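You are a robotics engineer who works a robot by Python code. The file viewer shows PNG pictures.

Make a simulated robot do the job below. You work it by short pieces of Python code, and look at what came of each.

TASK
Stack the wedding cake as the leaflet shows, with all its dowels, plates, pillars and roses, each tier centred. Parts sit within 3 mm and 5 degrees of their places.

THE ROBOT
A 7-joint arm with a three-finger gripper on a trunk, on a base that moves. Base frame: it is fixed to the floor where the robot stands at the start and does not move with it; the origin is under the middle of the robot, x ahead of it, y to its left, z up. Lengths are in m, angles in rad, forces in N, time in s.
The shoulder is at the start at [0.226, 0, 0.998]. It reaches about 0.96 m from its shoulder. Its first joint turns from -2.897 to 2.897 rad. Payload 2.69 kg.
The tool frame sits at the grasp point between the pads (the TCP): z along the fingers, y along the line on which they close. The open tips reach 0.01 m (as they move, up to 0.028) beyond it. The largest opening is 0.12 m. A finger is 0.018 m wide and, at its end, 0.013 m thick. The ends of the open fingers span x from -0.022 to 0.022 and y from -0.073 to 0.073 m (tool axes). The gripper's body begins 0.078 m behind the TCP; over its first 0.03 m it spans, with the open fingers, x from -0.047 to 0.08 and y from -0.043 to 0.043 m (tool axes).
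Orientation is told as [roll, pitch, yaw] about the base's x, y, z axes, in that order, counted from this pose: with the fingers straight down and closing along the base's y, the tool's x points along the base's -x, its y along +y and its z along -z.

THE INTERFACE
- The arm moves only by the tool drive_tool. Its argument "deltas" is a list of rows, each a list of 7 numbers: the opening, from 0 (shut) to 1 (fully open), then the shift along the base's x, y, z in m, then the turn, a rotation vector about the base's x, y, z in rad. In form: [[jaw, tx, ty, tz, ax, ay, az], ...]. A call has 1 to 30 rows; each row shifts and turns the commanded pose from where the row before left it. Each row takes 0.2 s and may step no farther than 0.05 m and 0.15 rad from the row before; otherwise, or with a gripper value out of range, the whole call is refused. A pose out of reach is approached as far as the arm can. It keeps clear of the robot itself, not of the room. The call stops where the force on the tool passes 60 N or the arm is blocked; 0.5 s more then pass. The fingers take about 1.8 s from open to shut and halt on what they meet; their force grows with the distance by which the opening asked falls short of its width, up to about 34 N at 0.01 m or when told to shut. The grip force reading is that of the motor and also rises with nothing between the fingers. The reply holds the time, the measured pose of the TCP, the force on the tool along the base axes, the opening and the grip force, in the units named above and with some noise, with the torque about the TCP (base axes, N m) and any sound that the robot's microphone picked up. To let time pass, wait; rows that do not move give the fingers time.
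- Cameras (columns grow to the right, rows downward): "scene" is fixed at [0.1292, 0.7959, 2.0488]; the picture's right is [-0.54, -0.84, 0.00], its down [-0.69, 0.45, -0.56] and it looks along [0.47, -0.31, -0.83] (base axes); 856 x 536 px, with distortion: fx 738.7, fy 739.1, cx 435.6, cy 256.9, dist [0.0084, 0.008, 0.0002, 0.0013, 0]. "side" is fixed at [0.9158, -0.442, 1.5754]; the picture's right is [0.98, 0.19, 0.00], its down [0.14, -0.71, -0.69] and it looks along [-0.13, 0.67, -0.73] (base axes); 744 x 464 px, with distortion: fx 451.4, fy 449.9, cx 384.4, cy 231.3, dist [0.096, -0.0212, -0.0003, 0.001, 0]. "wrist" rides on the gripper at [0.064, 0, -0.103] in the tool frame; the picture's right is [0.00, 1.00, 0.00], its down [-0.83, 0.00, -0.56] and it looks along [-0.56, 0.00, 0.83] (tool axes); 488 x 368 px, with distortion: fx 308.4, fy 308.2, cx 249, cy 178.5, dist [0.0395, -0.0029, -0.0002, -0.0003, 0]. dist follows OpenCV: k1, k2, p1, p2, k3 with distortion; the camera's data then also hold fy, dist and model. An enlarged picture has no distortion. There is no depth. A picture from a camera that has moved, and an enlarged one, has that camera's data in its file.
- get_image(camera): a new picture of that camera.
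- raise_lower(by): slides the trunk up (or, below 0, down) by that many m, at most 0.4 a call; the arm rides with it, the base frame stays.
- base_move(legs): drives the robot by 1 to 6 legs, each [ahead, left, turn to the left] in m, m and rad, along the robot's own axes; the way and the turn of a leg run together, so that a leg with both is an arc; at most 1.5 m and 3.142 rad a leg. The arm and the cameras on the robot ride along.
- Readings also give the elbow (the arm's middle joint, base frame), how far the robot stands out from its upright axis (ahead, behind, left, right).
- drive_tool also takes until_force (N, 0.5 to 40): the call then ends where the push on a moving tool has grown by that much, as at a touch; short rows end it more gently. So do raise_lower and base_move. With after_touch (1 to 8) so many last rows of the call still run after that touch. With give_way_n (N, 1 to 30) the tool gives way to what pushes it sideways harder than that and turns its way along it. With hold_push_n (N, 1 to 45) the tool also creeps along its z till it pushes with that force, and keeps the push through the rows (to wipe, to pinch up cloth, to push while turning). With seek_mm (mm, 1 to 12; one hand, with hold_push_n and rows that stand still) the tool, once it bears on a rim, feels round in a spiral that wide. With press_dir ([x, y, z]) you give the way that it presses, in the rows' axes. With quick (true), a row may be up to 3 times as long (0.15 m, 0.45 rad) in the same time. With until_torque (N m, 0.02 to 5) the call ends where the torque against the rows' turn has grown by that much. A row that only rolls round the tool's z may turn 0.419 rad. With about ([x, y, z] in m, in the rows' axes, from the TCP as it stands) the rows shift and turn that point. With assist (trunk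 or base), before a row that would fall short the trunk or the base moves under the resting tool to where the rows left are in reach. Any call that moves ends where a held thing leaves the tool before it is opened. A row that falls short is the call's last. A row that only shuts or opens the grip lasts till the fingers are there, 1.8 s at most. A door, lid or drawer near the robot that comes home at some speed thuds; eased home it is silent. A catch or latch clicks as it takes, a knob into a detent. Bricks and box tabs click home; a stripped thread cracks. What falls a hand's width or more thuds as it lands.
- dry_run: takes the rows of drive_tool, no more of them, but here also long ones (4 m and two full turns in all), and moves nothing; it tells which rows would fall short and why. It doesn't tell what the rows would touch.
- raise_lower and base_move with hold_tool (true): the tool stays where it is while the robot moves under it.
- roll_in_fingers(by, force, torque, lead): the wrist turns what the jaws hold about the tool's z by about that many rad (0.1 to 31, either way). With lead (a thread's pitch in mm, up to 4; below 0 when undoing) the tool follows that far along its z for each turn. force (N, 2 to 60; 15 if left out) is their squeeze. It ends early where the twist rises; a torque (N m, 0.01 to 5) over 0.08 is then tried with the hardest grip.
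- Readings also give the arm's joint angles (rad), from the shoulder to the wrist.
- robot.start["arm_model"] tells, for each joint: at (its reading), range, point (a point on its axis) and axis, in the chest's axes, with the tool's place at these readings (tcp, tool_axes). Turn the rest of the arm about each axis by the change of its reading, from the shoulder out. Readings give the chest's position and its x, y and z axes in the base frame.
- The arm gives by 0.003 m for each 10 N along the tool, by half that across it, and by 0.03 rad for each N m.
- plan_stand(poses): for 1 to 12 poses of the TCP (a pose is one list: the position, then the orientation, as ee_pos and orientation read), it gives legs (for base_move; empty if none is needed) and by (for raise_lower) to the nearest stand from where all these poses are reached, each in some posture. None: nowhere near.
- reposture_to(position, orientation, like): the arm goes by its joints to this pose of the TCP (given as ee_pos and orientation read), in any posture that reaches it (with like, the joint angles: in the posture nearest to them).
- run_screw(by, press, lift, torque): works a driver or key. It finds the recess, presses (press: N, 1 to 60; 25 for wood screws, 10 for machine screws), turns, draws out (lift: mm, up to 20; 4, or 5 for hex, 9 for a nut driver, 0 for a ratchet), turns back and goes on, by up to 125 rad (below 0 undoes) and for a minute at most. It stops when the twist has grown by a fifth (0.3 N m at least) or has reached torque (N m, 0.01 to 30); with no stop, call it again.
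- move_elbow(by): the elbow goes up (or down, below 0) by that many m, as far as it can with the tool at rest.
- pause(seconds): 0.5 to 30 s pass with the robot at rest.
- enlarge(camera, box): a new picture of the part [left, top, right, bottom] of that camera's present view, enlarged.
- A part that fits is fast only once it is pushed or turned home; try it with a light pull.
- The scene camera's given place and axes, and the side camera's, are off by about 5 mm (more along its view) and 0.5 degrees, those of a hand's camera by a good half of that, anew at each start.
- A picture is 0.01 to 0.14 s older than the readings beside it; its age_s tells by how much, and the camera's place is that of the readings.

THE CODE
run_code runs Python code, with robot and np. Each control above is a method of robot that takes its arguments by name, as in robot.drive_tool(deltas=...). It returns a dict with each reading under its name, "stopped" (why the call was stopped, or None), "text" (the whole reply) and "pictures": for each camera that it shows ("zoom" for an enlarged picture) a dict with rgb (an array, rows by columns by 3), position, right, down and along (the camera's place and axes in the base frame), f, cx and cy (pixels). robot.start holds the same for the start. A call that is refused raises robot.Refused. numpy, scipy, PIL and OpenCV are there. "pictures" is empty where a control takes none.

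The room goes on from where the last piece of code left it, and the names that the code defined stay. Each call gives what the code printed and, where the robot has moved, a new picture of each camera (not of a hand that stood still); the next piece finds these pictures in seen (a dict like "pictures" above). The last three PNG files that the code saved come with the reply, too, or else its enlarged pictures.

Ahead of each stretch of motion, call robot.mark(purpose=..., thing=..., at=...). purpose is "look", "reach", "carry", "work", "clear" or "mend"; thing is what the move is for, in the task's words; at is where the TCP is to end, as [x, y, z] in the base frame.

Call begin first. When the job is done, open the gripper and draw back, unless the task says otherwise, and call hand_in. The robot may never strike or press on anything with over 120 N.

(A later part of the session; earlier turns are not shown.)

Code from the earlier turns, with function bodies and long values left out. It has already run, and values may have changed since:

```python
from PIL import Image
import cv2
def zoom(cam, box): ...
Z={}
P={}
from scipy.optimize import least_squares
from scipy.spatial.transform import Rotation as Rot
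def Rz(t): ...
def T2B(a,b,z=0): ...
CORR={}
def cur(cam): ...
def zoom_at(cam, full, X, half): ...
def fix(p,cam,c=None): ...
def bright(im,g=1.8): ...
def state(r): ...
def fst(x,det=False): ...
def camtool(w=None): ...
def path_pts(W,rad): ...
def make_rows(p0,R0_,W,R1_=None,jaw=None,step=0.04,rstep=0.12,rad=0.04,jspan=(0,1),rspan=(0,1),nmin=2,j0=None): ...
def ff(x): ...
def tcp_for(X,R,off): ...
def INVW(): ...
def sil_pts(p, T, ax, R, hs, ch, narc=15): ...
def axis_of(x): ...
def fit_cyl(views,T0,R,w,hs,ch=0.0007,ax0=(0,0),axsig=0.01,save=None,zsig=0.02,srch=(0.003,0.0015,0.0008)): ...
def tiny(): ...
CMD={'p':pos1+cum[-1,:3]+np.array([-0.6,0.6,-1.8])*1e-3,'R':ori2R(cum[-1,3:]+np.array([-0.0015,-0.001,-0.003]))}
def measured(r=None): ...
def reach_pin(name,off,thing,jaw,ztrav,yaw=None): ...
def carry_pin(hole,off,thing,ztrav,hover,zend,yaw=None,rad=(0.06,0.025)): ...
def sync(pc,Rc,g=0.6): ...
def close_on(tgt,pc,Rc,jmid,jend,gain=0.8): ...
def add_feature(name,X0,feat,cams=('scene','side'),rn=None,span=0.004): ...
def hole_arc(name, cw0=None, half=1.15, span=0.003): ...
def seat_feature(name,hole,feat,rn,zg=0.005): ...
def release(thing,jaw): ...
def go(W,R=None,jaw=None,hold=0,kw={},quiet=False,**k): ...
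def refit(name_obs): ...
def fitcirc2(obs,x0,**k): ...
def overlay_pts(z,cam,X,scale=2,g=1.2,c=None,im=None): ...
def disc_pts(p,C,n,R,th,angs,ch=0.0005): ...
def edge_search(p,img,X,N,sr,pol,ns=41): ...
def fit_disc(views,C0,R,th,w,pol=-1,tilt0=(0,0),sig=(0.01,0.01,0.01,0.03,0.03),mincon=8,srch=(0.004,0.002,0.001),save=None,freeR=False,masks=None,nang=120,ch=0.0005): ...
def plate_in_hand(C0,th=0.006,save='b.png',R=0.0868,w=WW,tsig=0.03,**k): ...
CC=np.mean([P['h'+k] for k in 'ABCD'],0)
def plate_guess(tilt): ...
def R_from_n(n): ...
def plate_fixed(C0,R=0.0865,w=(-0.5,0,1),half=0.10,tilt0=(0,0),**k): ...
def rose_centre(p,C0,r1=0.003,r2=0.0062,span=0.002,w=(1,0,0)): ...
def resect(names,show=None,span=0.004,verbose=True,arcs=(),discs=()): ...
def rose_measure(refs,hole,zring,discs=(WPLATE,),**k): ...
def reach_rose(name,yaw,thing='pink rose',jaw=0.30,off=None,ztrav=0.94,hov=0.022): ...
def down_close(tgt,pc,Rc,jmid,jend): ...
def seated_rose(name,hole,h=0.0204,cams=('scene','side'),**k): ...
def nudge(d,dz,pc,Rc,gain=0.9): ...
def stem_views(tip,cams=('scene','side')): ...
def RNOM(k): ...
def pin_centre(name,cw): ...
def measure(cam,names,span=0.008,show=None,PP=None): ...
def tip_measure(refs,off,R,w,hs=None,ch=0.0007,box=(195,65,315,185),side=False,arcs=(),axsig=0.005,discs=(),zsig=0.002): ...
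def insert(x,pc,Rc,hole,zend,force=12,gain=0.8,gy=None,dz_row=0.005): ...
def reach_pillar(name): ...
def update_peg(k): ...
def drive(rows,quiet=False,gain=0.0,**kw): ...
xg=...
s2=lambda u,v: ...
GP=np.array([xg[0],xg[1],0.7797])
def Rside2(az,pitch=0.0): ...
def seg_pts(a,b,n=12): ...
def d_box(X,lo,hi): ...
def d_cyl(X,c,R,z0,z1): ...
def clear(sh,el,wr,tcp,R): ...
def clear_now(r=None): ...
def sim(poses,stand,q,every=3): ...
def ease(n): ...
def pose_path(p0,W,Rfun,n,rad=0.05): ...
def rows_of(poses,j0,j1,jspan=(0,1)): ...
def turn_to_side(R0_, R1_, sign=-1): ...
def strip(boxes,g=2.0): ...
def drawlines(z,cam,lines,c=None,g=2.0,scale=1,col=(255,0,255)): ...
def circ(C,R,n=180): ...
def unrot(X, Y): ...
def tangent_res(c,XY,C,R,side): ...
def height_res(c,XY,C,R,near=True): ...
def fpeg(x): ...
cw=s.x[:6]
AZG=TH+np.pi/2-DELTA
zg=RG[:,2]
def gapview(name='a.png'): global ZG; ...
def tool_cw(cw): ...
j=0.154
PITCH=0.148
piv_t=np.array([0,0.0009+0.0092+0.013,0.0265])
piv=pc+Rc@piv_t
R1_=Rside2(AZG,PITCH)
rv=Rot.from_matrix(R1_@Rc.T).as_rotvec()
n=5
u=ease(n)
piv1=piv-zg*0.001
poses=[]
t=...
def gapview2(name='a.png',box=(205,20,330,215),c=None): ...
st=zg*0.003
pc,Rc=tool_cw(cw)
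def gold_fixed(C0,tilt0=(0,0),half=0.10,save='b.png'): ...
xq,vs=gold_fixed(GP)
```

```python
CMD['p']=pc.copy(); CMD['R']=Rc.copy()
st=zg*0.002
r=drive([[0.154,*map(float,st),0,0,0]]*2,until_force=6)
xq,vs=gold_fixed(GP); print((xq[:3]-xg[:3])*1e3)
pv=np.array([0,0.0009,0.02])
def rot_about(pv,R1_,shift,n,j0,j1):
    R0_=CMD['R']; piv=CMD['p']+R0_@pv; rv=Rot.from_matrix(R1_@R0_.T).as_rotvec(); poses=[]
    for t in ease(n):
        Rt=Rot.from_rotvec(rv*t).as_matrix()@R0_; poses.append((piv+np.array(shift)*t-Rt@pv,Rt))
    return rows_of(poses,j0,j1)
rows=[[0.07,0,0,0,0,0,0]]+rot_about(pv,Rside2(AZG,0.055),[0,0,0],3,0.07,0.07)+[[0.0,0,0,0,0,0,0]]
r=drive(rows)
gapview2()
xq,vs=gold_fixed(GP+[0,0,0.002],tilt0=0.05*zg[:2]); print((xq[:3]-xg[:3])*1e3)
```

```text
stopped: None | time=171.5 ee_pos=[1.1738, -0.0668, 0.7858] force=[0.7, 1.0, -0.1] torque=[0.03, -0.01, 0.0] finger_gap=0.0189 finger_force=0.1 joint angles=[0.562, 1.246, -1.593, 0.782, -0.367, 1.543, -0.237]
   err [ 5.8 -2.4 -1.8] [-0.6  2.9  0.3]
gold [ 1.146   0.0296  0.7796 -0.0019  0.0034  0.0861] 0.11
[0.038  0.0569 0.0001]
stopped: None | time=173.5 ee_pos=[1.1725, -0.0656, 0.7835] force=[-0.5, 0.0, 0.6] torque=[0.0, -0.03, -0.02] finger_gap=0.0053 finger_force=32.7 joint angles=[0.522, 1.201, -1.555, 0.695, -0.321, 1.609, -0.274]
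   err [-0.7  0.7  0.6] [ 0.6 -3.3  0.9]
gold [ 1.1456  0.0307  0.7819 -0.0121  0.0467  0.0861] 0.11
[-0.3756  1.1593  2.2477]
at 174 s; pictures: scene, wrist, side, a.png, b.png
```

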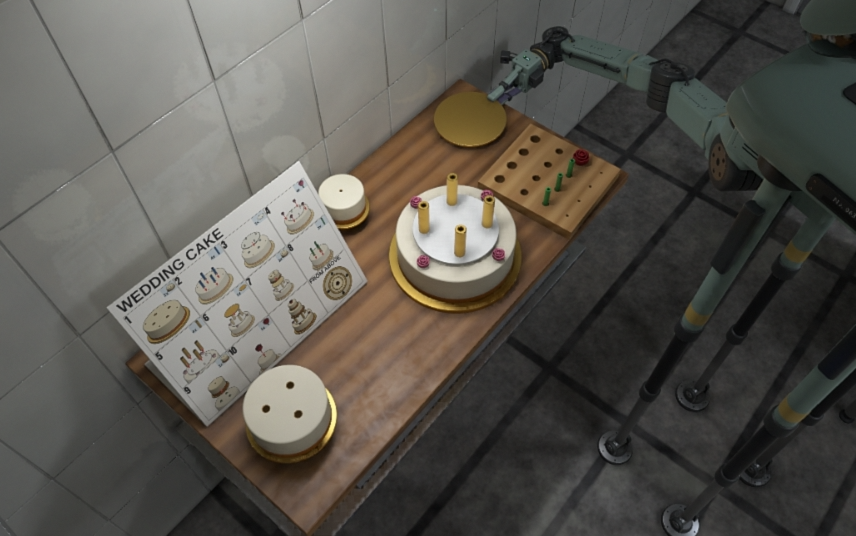

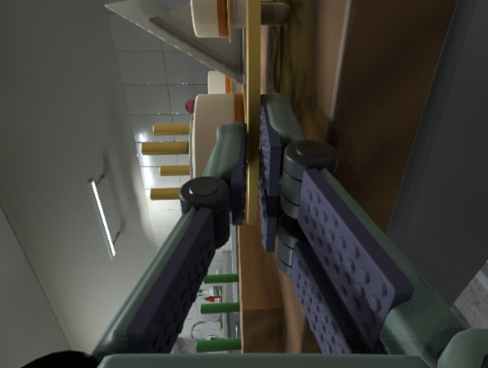

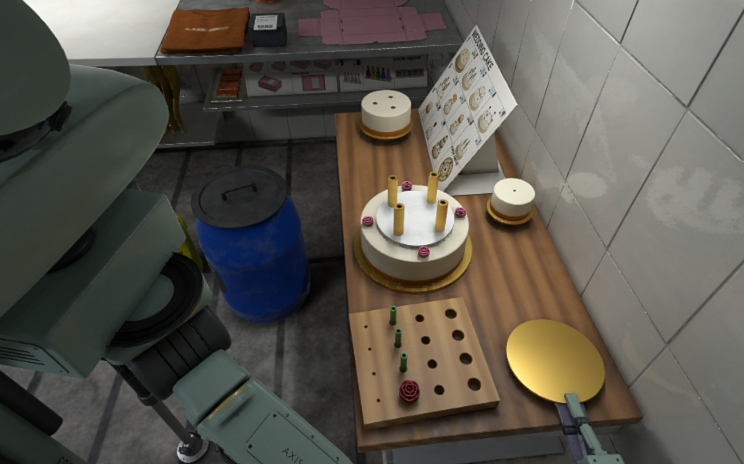

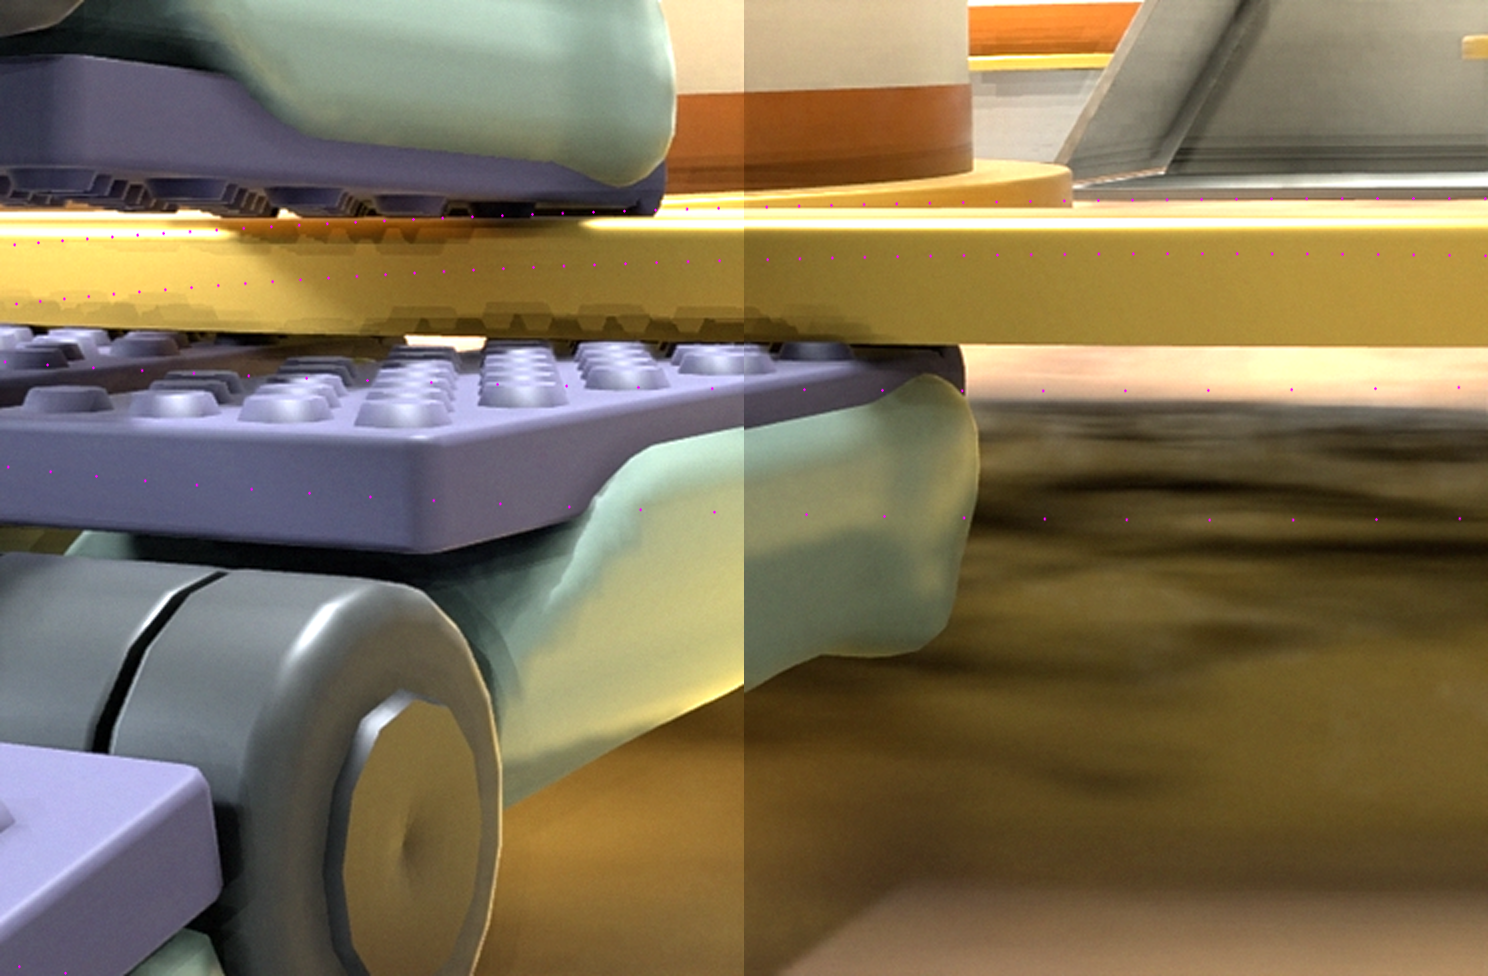

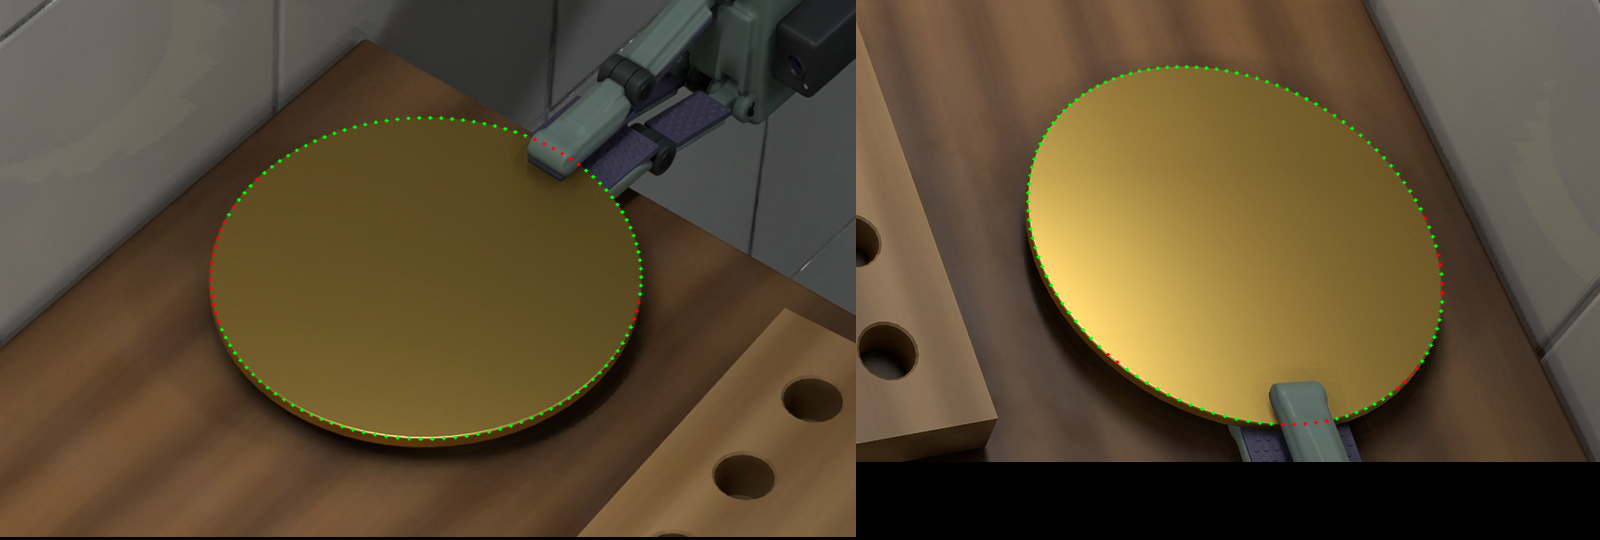

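```python
PT=np.mean([P['top'+k] for k in 'ABCD'],0); print(PT,PT-CC)
robot.mark(purpose='carry',thing='gold plate',at=list(map(float,np.r_[(PT-zg*0.099)[:2],0.9465])))
r=drive(rot_about(pv,Rside2(AZG,0.0),[0,0,0.03],5,0.0,0.0))
xq,vs=gold_fixed(GP+[-0.0004,0.001,0.037]); pm,Rm=measured(); print('in tool',Rm.T@(xq[:3]-pm),Rm.T@axis_of(xq[3:5]))
ZG=[zoom('wrist',[225,y,307,y+62]) for y in (0,60,120,180)]
Image.fromarray(np.hstack([np.rot90(cv2.resize(bright(z['rgb'],1.8),None,fx=1.25,fy=1.25,interpolation=cv2.INTER_CUBIC),-1) for z in ZG[::-1]])).save('a.png')
```

```text
[0.8478 0.277  0.9429] [ 0.0018 -0.      0.0902]
stopped: None | time=175.0 ee_pos=[1.1732, -0.0674, 0.8138] force=[0.7, 0.1, -2.3] torque=[-0.14, -0.01, 0.02] finger_gap=0.0053 finger_force=32.9 joint angles=[0.552, 1.21, -1.524, 0.749, -0.291, 1.607, -0.229]
   err [ 0.3 -0.5  1.9] [ 0.7 -0.3 -1. ]
gold [ 1.146   0.0291  0.817   0.0006 -0.0021  0.0861] 0.13
in tool [-0.0038 -0.0031  0.1005] [ 0.0006 -1.     -0.0015]
at 175 s; pictures: scene, wrist, side, b.png, a.png
```

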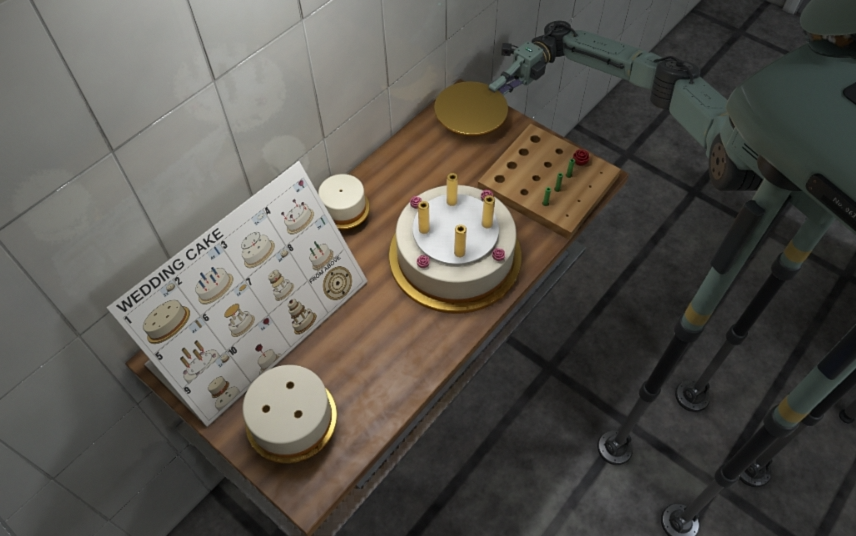

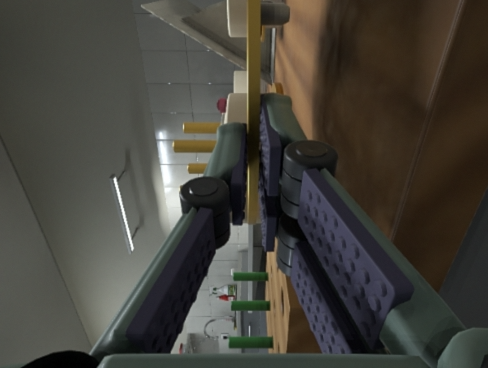

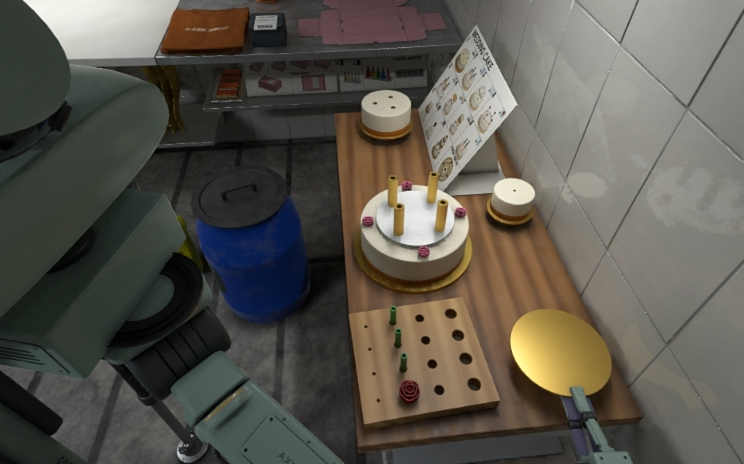

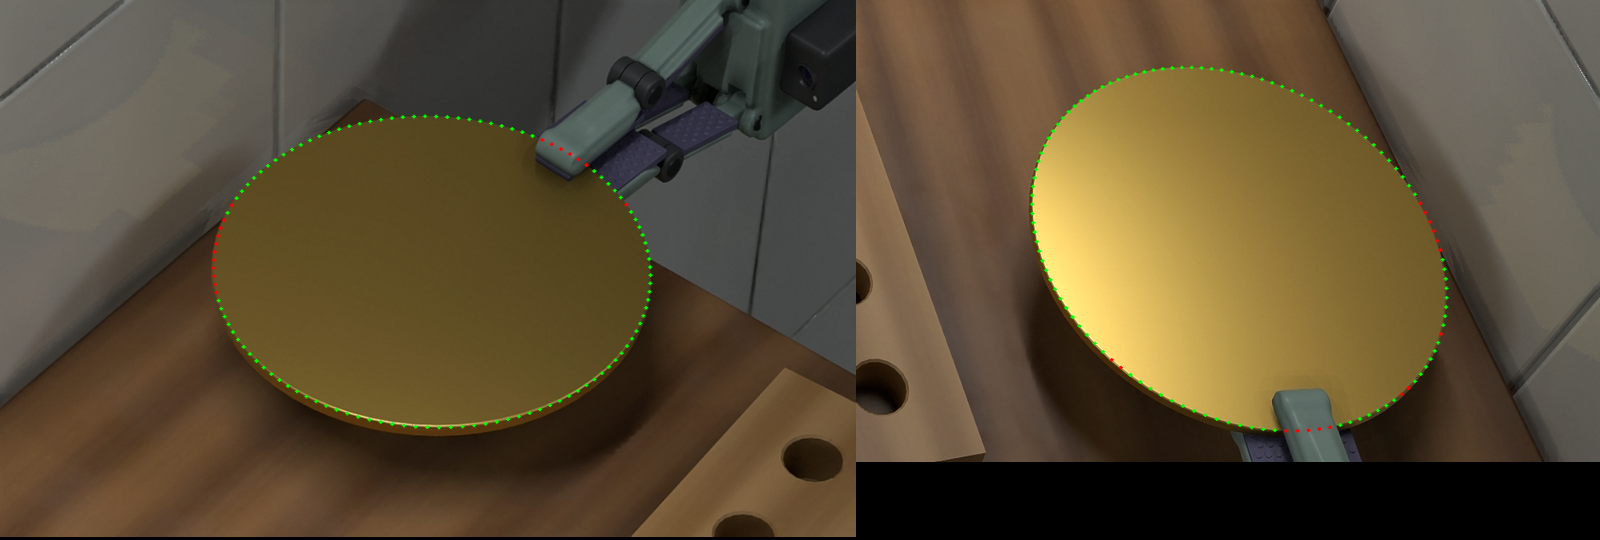

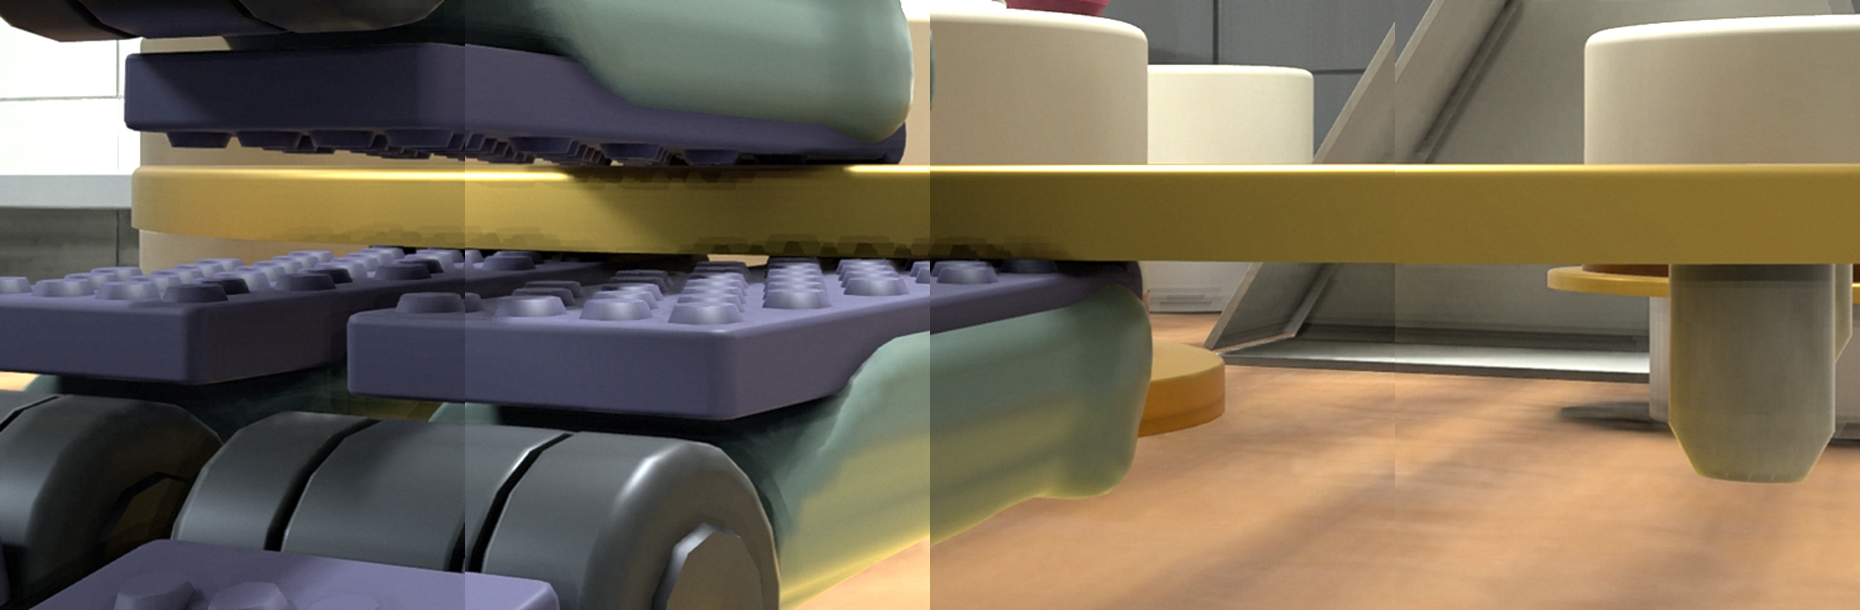

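```python
pm,Rm=measured(); CMD['p']=pm.copy(); CMD['R']=Rm.copy()
GT=Rm.T@(xq[:3]-pm)
Rput=Rz(np.radians(0.65))@Rside2(AZG,0.001)
hov=np.r_[PT[:2],0.9735]-Rput@GT; print(hov)
p=CMD['p']; W=[p+(hov-p)*[0.15,0.15,0]+[0,0,0.185],hov+[0,0,0.03],hov]
rows=make_rows(CMD['p'],CMD['R'],W,Rput,0.0,step=0.032,rad=[0.12,0.03]); print(len(rows),robot.dry_run(deltas=rows)['text'])
r=drive(rows); clear_now()
pm,Rm=measured(); xq,vs=gold_fixed(pm+Rm@GT); print('off',(xq[:3]-PT)*1e3)
def wstrip(ys=(0,60,120,180),x0=225,w=110,name='a.png',g=1.6,sc=1.25):
    global ZG
    h=int(round(w*368/488)); ZG=[zoom('wrist',[x0,y,x0+w,y+h]) for y in ys]
    Image.fromarray(np.hstack([np.rot90(cv2.resize(bright(z['rgb'],g),None,fx=sc,fy=sc,interpolation=cv2.INTER_CUBIC),-1) for z in ZG[::-1]])).save(name)
wstrip(ys=(0,83,166),sc=1.5)
```

```text
[0.8771 0.1807 0.9705]
18 every row is in reach
stopped: None | time=179.0 ee_pos=[0.8747, 0.1812, 0.9696] force=[0.9, 0.4, -2.6] torque=[-0.14, 0.0, 0.0] finger_gap=0.0053 finger_force=32.3 joint angles=[0.74, 1.382, -1.651, 2.213, -0.339, 0.365, 0.148]
   err [-2.5  0.3 -1. ] [-2.5 -2.4 -5.7]
   elbow [-0.03  -0.215  0.959] wrist [0.147 0.1   0.97 ] clear (('fore', 'greens'), 0.073)
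gold [ 0.8496  0.2785  0.9714 -0.0001 -0.0005  0.0861] 0.14
off [ 1.7313  1.5039 28.5091]
at 179 s; pictures: scene, wrist, side, b.png, a.png
```

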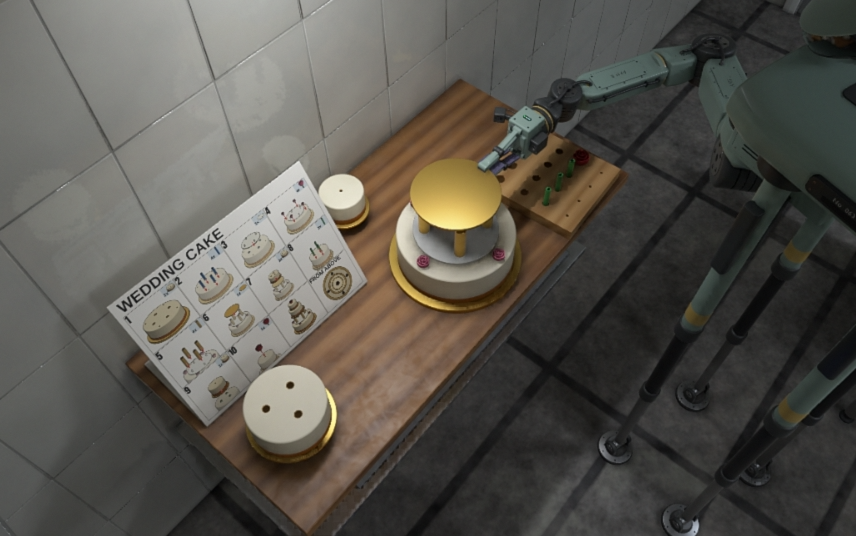

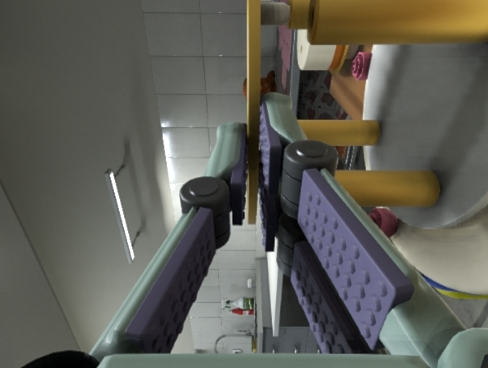

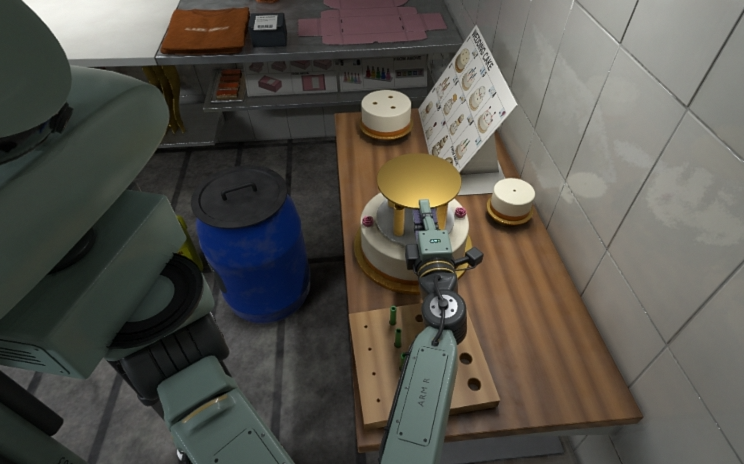

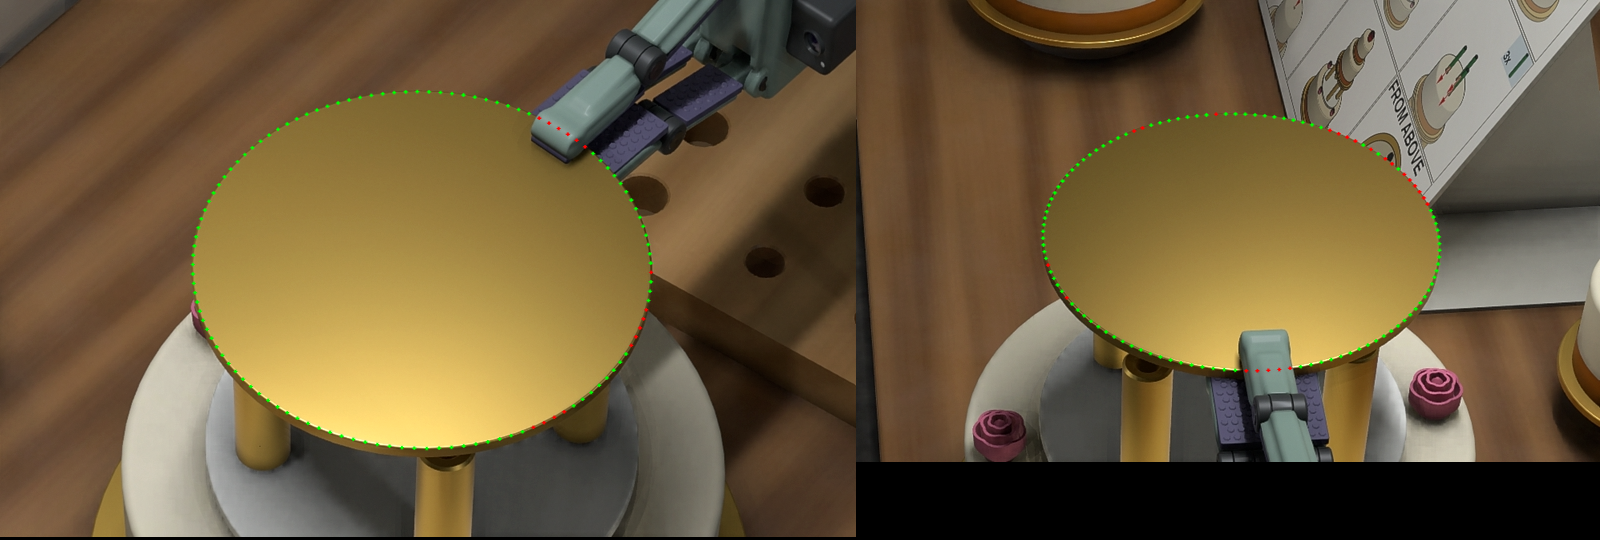

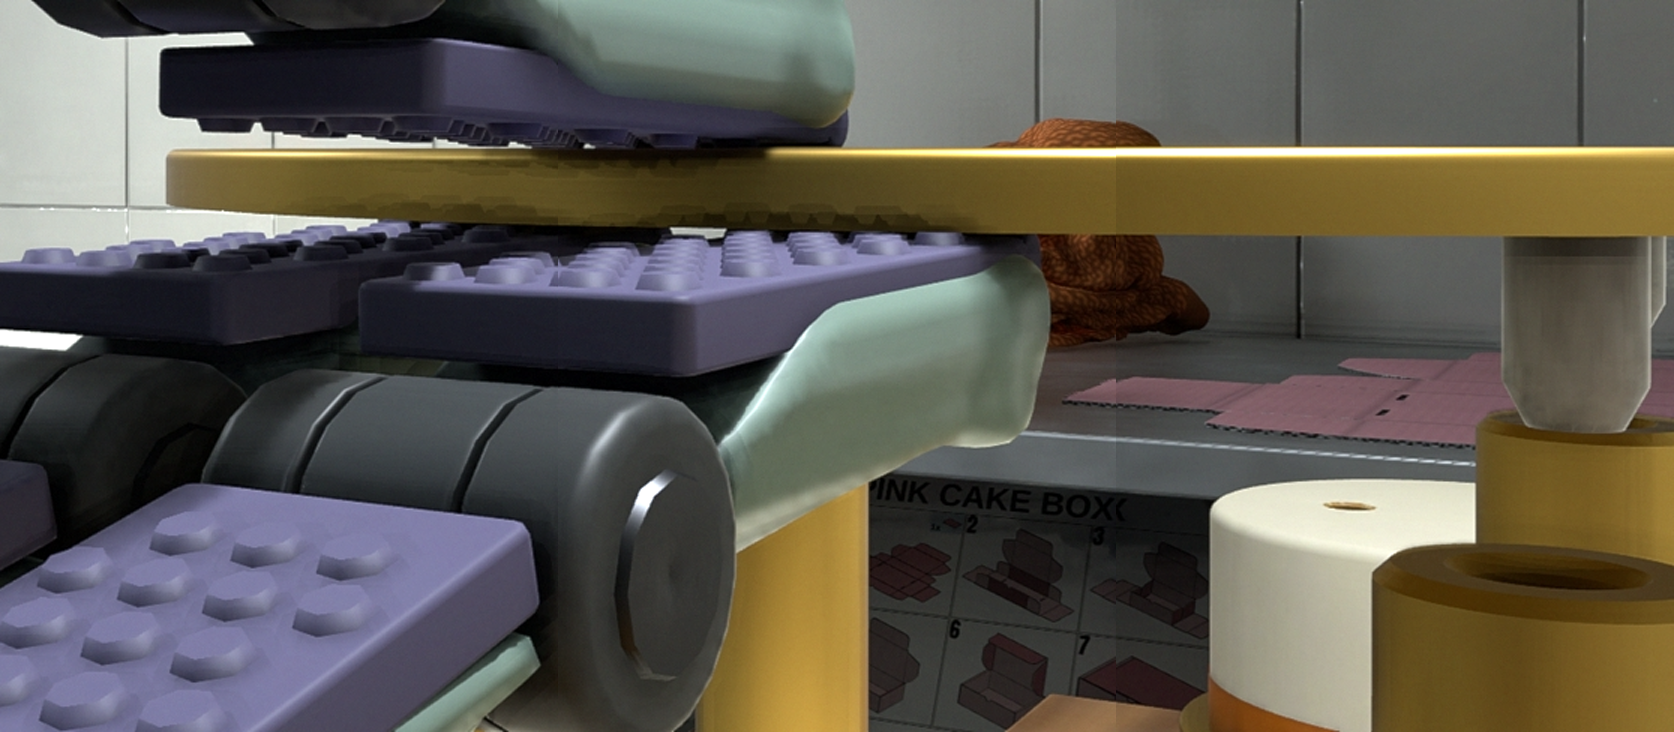

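```python
ZP=zoom('wrist',[250,0,332,62]); im=np.rot90(cv2.resize(bright(ZP['rgb'],1.8),None,fx=2,fy=2,interpolation=cv2.INTER_CUBIC),-1); Image.fromarray(im).save('a.png')
P['topC']=np.array([0.7906,0.3061,0.9431])
def fy(x):
    c=x[:6]; pg=lambda k:xq[:3]+0.0638*np.array([np.cos(x[6]+np.pi/4+k*np.pi/2),np.sin(x[6]+np.pi/4+k*np.pi/2),0])
    out=[tangent_res(c,(166,180),xq[:3],0.0866,-1),tangent_res(c,(1504,300),pg(3),0.00475,-1),tangent_res(c,(1651,350),pg(3),0.00475,1),tangent_res(c,(1665,280),pg(0),0.00475,1),
         tangent_res(c,(1372,620),P['topA'],0.0105,-1),tangent_res(c,(1477,470),P['topD'],0.0105,-1),tangent_res(c,(867,560),P['topC'],0.0105,1),tangent_res(c,(697,720),P['topC'],0.0105,-1)]
    return np.r_[np.array(out)/0.0002,(c-CORR['wrist'])/np.r_[[0.003]*3,[0.003]*3]]
s=least_squares(fy,np.r_[CORR['wrist'],np.radians(17.5)],x_scale=0.001); print(np.round((s.x[:6]-CORR['wrist'])*1e3,1),np.degrees(s.x[6]),np.round(s.fun,1),np.degrees(np.sqrt(np.linalg.inv(s.jac.T@s.jac)[6,6])))
```

```text
[-0.  -1.7  1.1 -2.4  0.2  0.9] 18.01389757076446 [ 0.8 -1.7 -1.5  0.3  0.3  1.2  2.6  0.9 -0.  -0.6  0.4 -0.8  0.1  0.3] 0.18255599861110902
at 179 s; pictures: a.png
```

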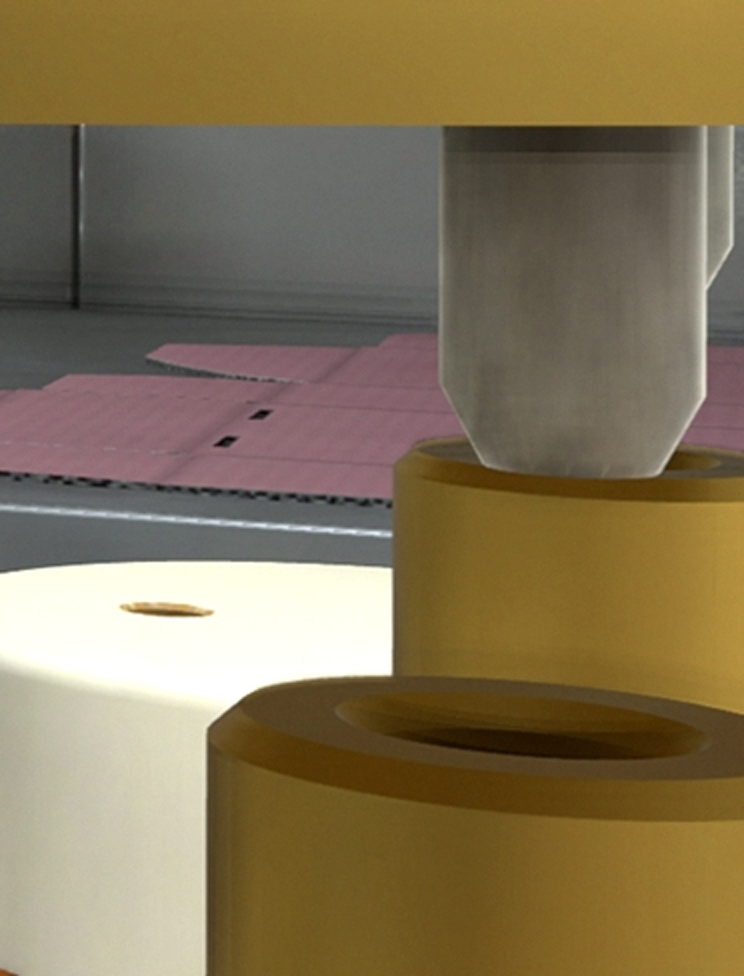

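```python
d=(PT-xq[:3])*0.75
r=drive([[0.0,float(d[0]*0.6),float(d[1]*0.6),-0.0025,0,0,0],[0.0,float(d[0]*0.4),float(d[1]*0.4),-0.0033,0,0,0]])
xq,vs=gold_fixed(xq[:3]+[d[0],d[1],-0.0058]); print('off',(xq[:3]-PT)*1e3)
ZP=zoom('wrist',[250,0,332,62]); Image.fromarray(np.rot90(bright(ZP['rgb'],1.8),-1)).save('a.png')
```

```text
stopped: None | time=179.6 ee_pos=[0.8728, 0.1797, 0.9631] force=[0.8, -0.3, -0.9] torque=[-0.13, -0.05, 0.0] finger_gap=0.0053 finger_force=32.5 joint angles=[0.747, 1.368, -1.665, 2.215, -0.346, 0.367, 0.138]
   err [-1.8  0.3 -2. ] [-0.8 -1.8 -6.2]
gold [ 0.8485  0.277   0.9649  0.0005 -0.0012  0.0861] 0.14
off [ 0.6833  0.0845 21.9878]
at 180 s; pictures: scene, wrist, side, b.png, a.png
```

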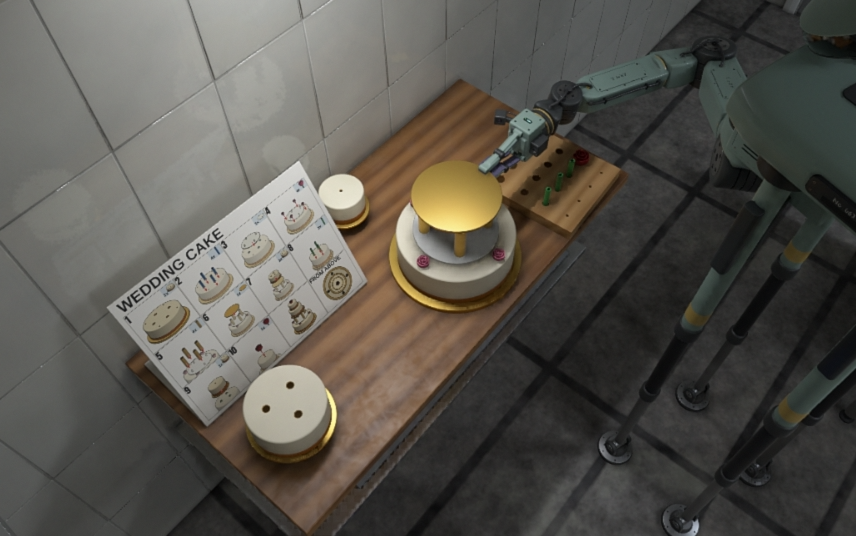

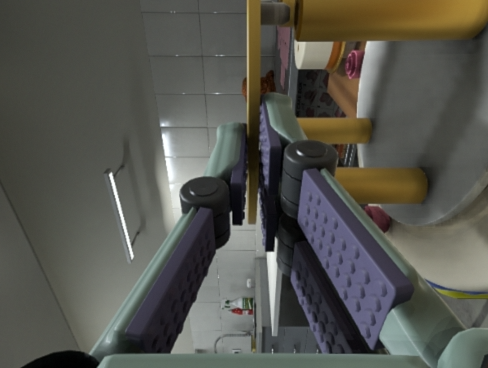

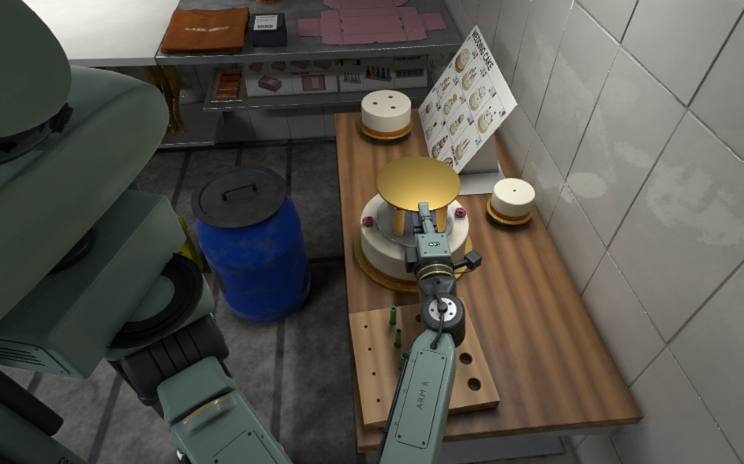

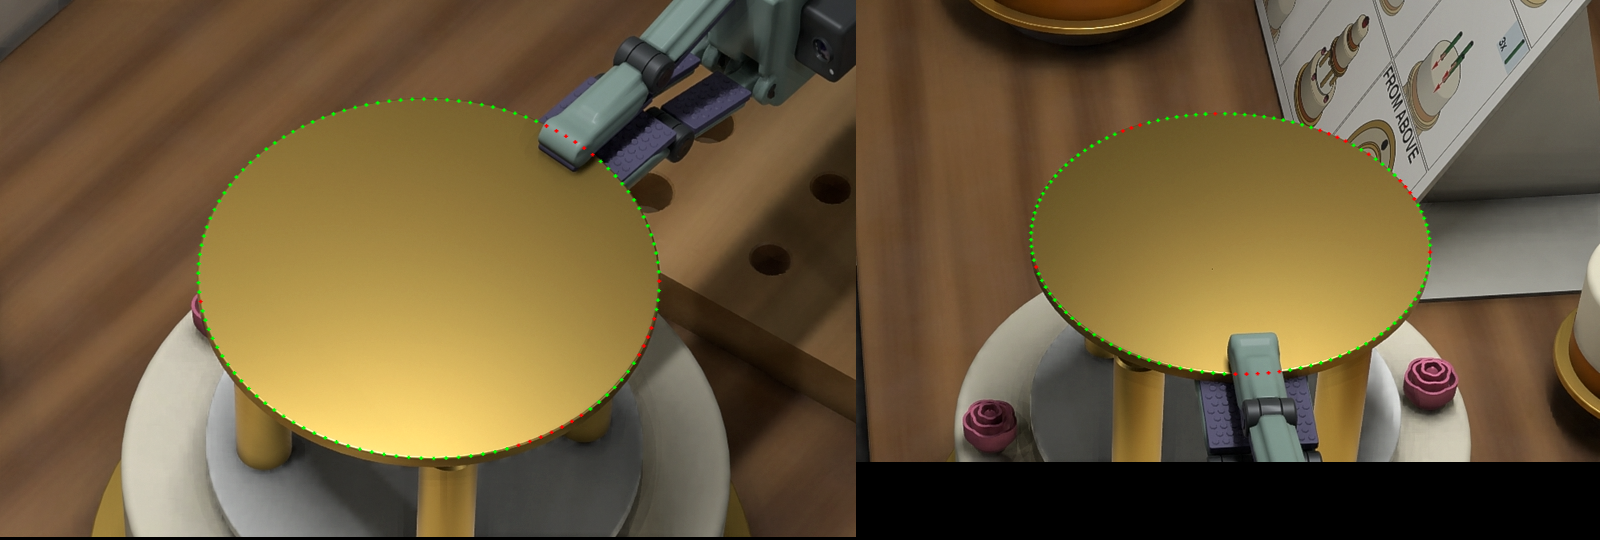

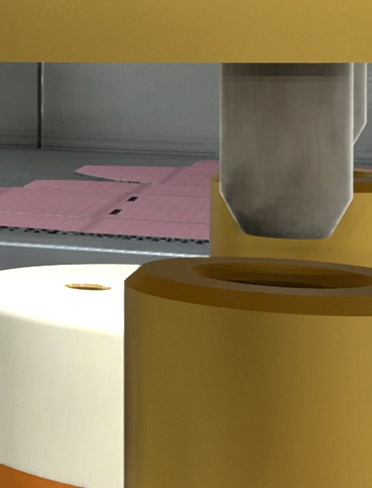

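```python
rows=[[0.0,-0.0005,0,-0.0028,0,0,0]]+[[0.0,0,0,-0.0028,0,0,0]]*2+[[0.0,-0.0005,0,-0.0028,0,0,0]]*2+[[0.0,0,0,-0.0028,0,0,0]]
r=drive(rows,until_force=5)
xq,vs=gold_fixed([PT[0],PT[1],r['ee_pos'][2]+0.002]); print('off',(xq[:3]-PT)*1e3,(xq[:3]-CC)*1e3)
ZP=zoom('wrist',[240,0,322,62]); Image.fromarray(np.rot90(bright(ZP['rgb'],1.8),-1)).save('a.png')
```

```text
stopped: None | time=181.1 ee_pos=[0.8743, 0.1782, 0.9479] force=[-0.2, -0.4, -1.3] torque=[-0.09, -0.05, 0.02] finger_gap=0.0053 finger_force=32.9 joint angles=[0.754, 1.342, -1.695, 2.208, -0.363, 0.374, 0.113]
   err [-0.  -0.8 -0.8] [-0.8 -2.7 -5.8]
gold [ 0.8479  0.2766  0.95   -0.0003 -0.0007  0.0861] 0.13
off [ 0.0884 -0.379   7.1219] [ 1.931  -0.4126 97.3487]
at 181 s; pictures: scene, wrist, side, b.png, a.png
```

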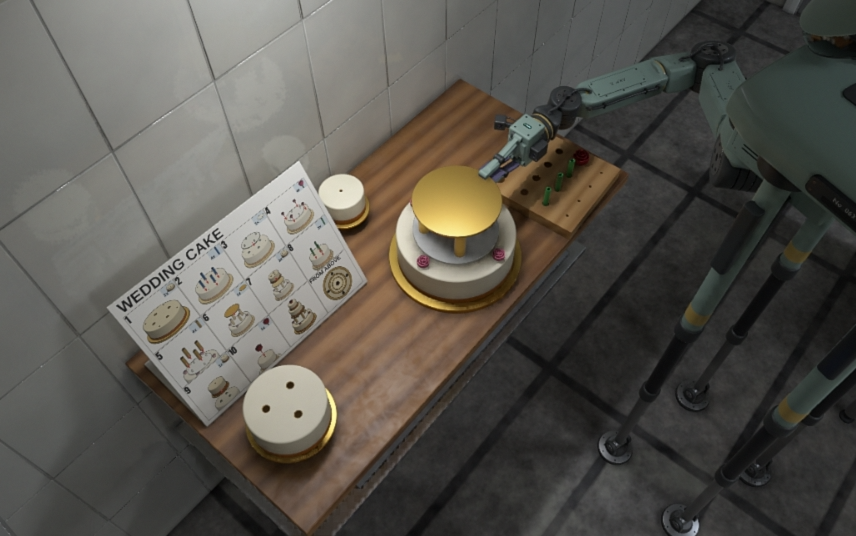

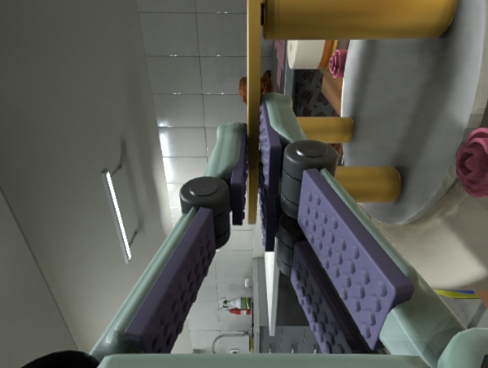

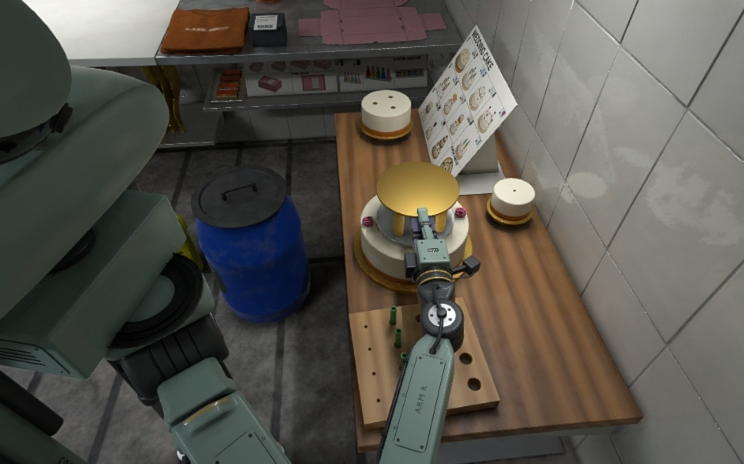

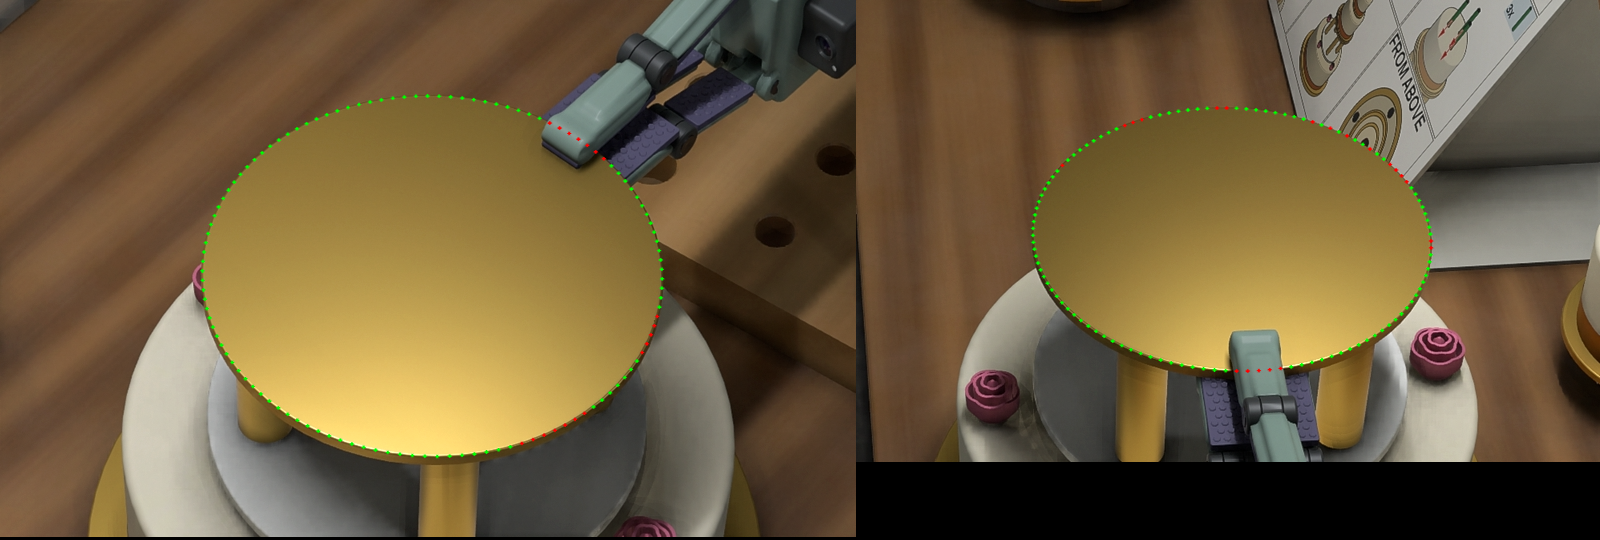

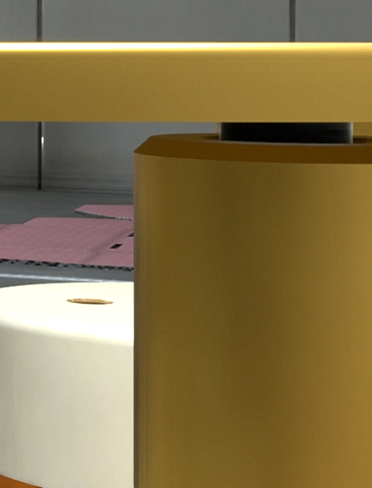

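```python
r=drive([[0.0,-0.0012,0.0003,0,0,0,0],[0.0,0,0,-0.0008,0,0,0],[0.0,0,0,-0.0008,0,0,0]],until_force=5)
xq,vs=gold_fixed([PT[0]-0.001,PT[1],0.9485]); print('off',(xq[:3]-PT)*1e3,(xq[:3]-CC)*1e3)
ZP=zoom('wrist',[240,0,322,62]); Image.fromarray(np.rot90(bright(ZP['rgb'],1.8),-1)).save('a.png')
```

```text
stopped: None | time=182.0 ee_pos=[0.8718, 0.1793, 0.9465] force=[0.9, 0.3, -0.7] torque=[-0.08, -0.05, -0.01] finger_gap=0.0053 finger_force=32.5 joint angles=[0.754, 1.337, -1.7, 2.211, -0.367, 0.37, 0.11]
   err [-0.9 -0.  -0.1] [-1.  -2.2 -5.6]
gold [ 0.8462  0.277   0.9479 -0.      0.0002  0.0861] 0.14
off [-1.6406 -0.0031  5.0233] [ 0.202  -0.0367 95.2501]
at 182 s; pictures: scene, wrist, side, b.png, a.png
```

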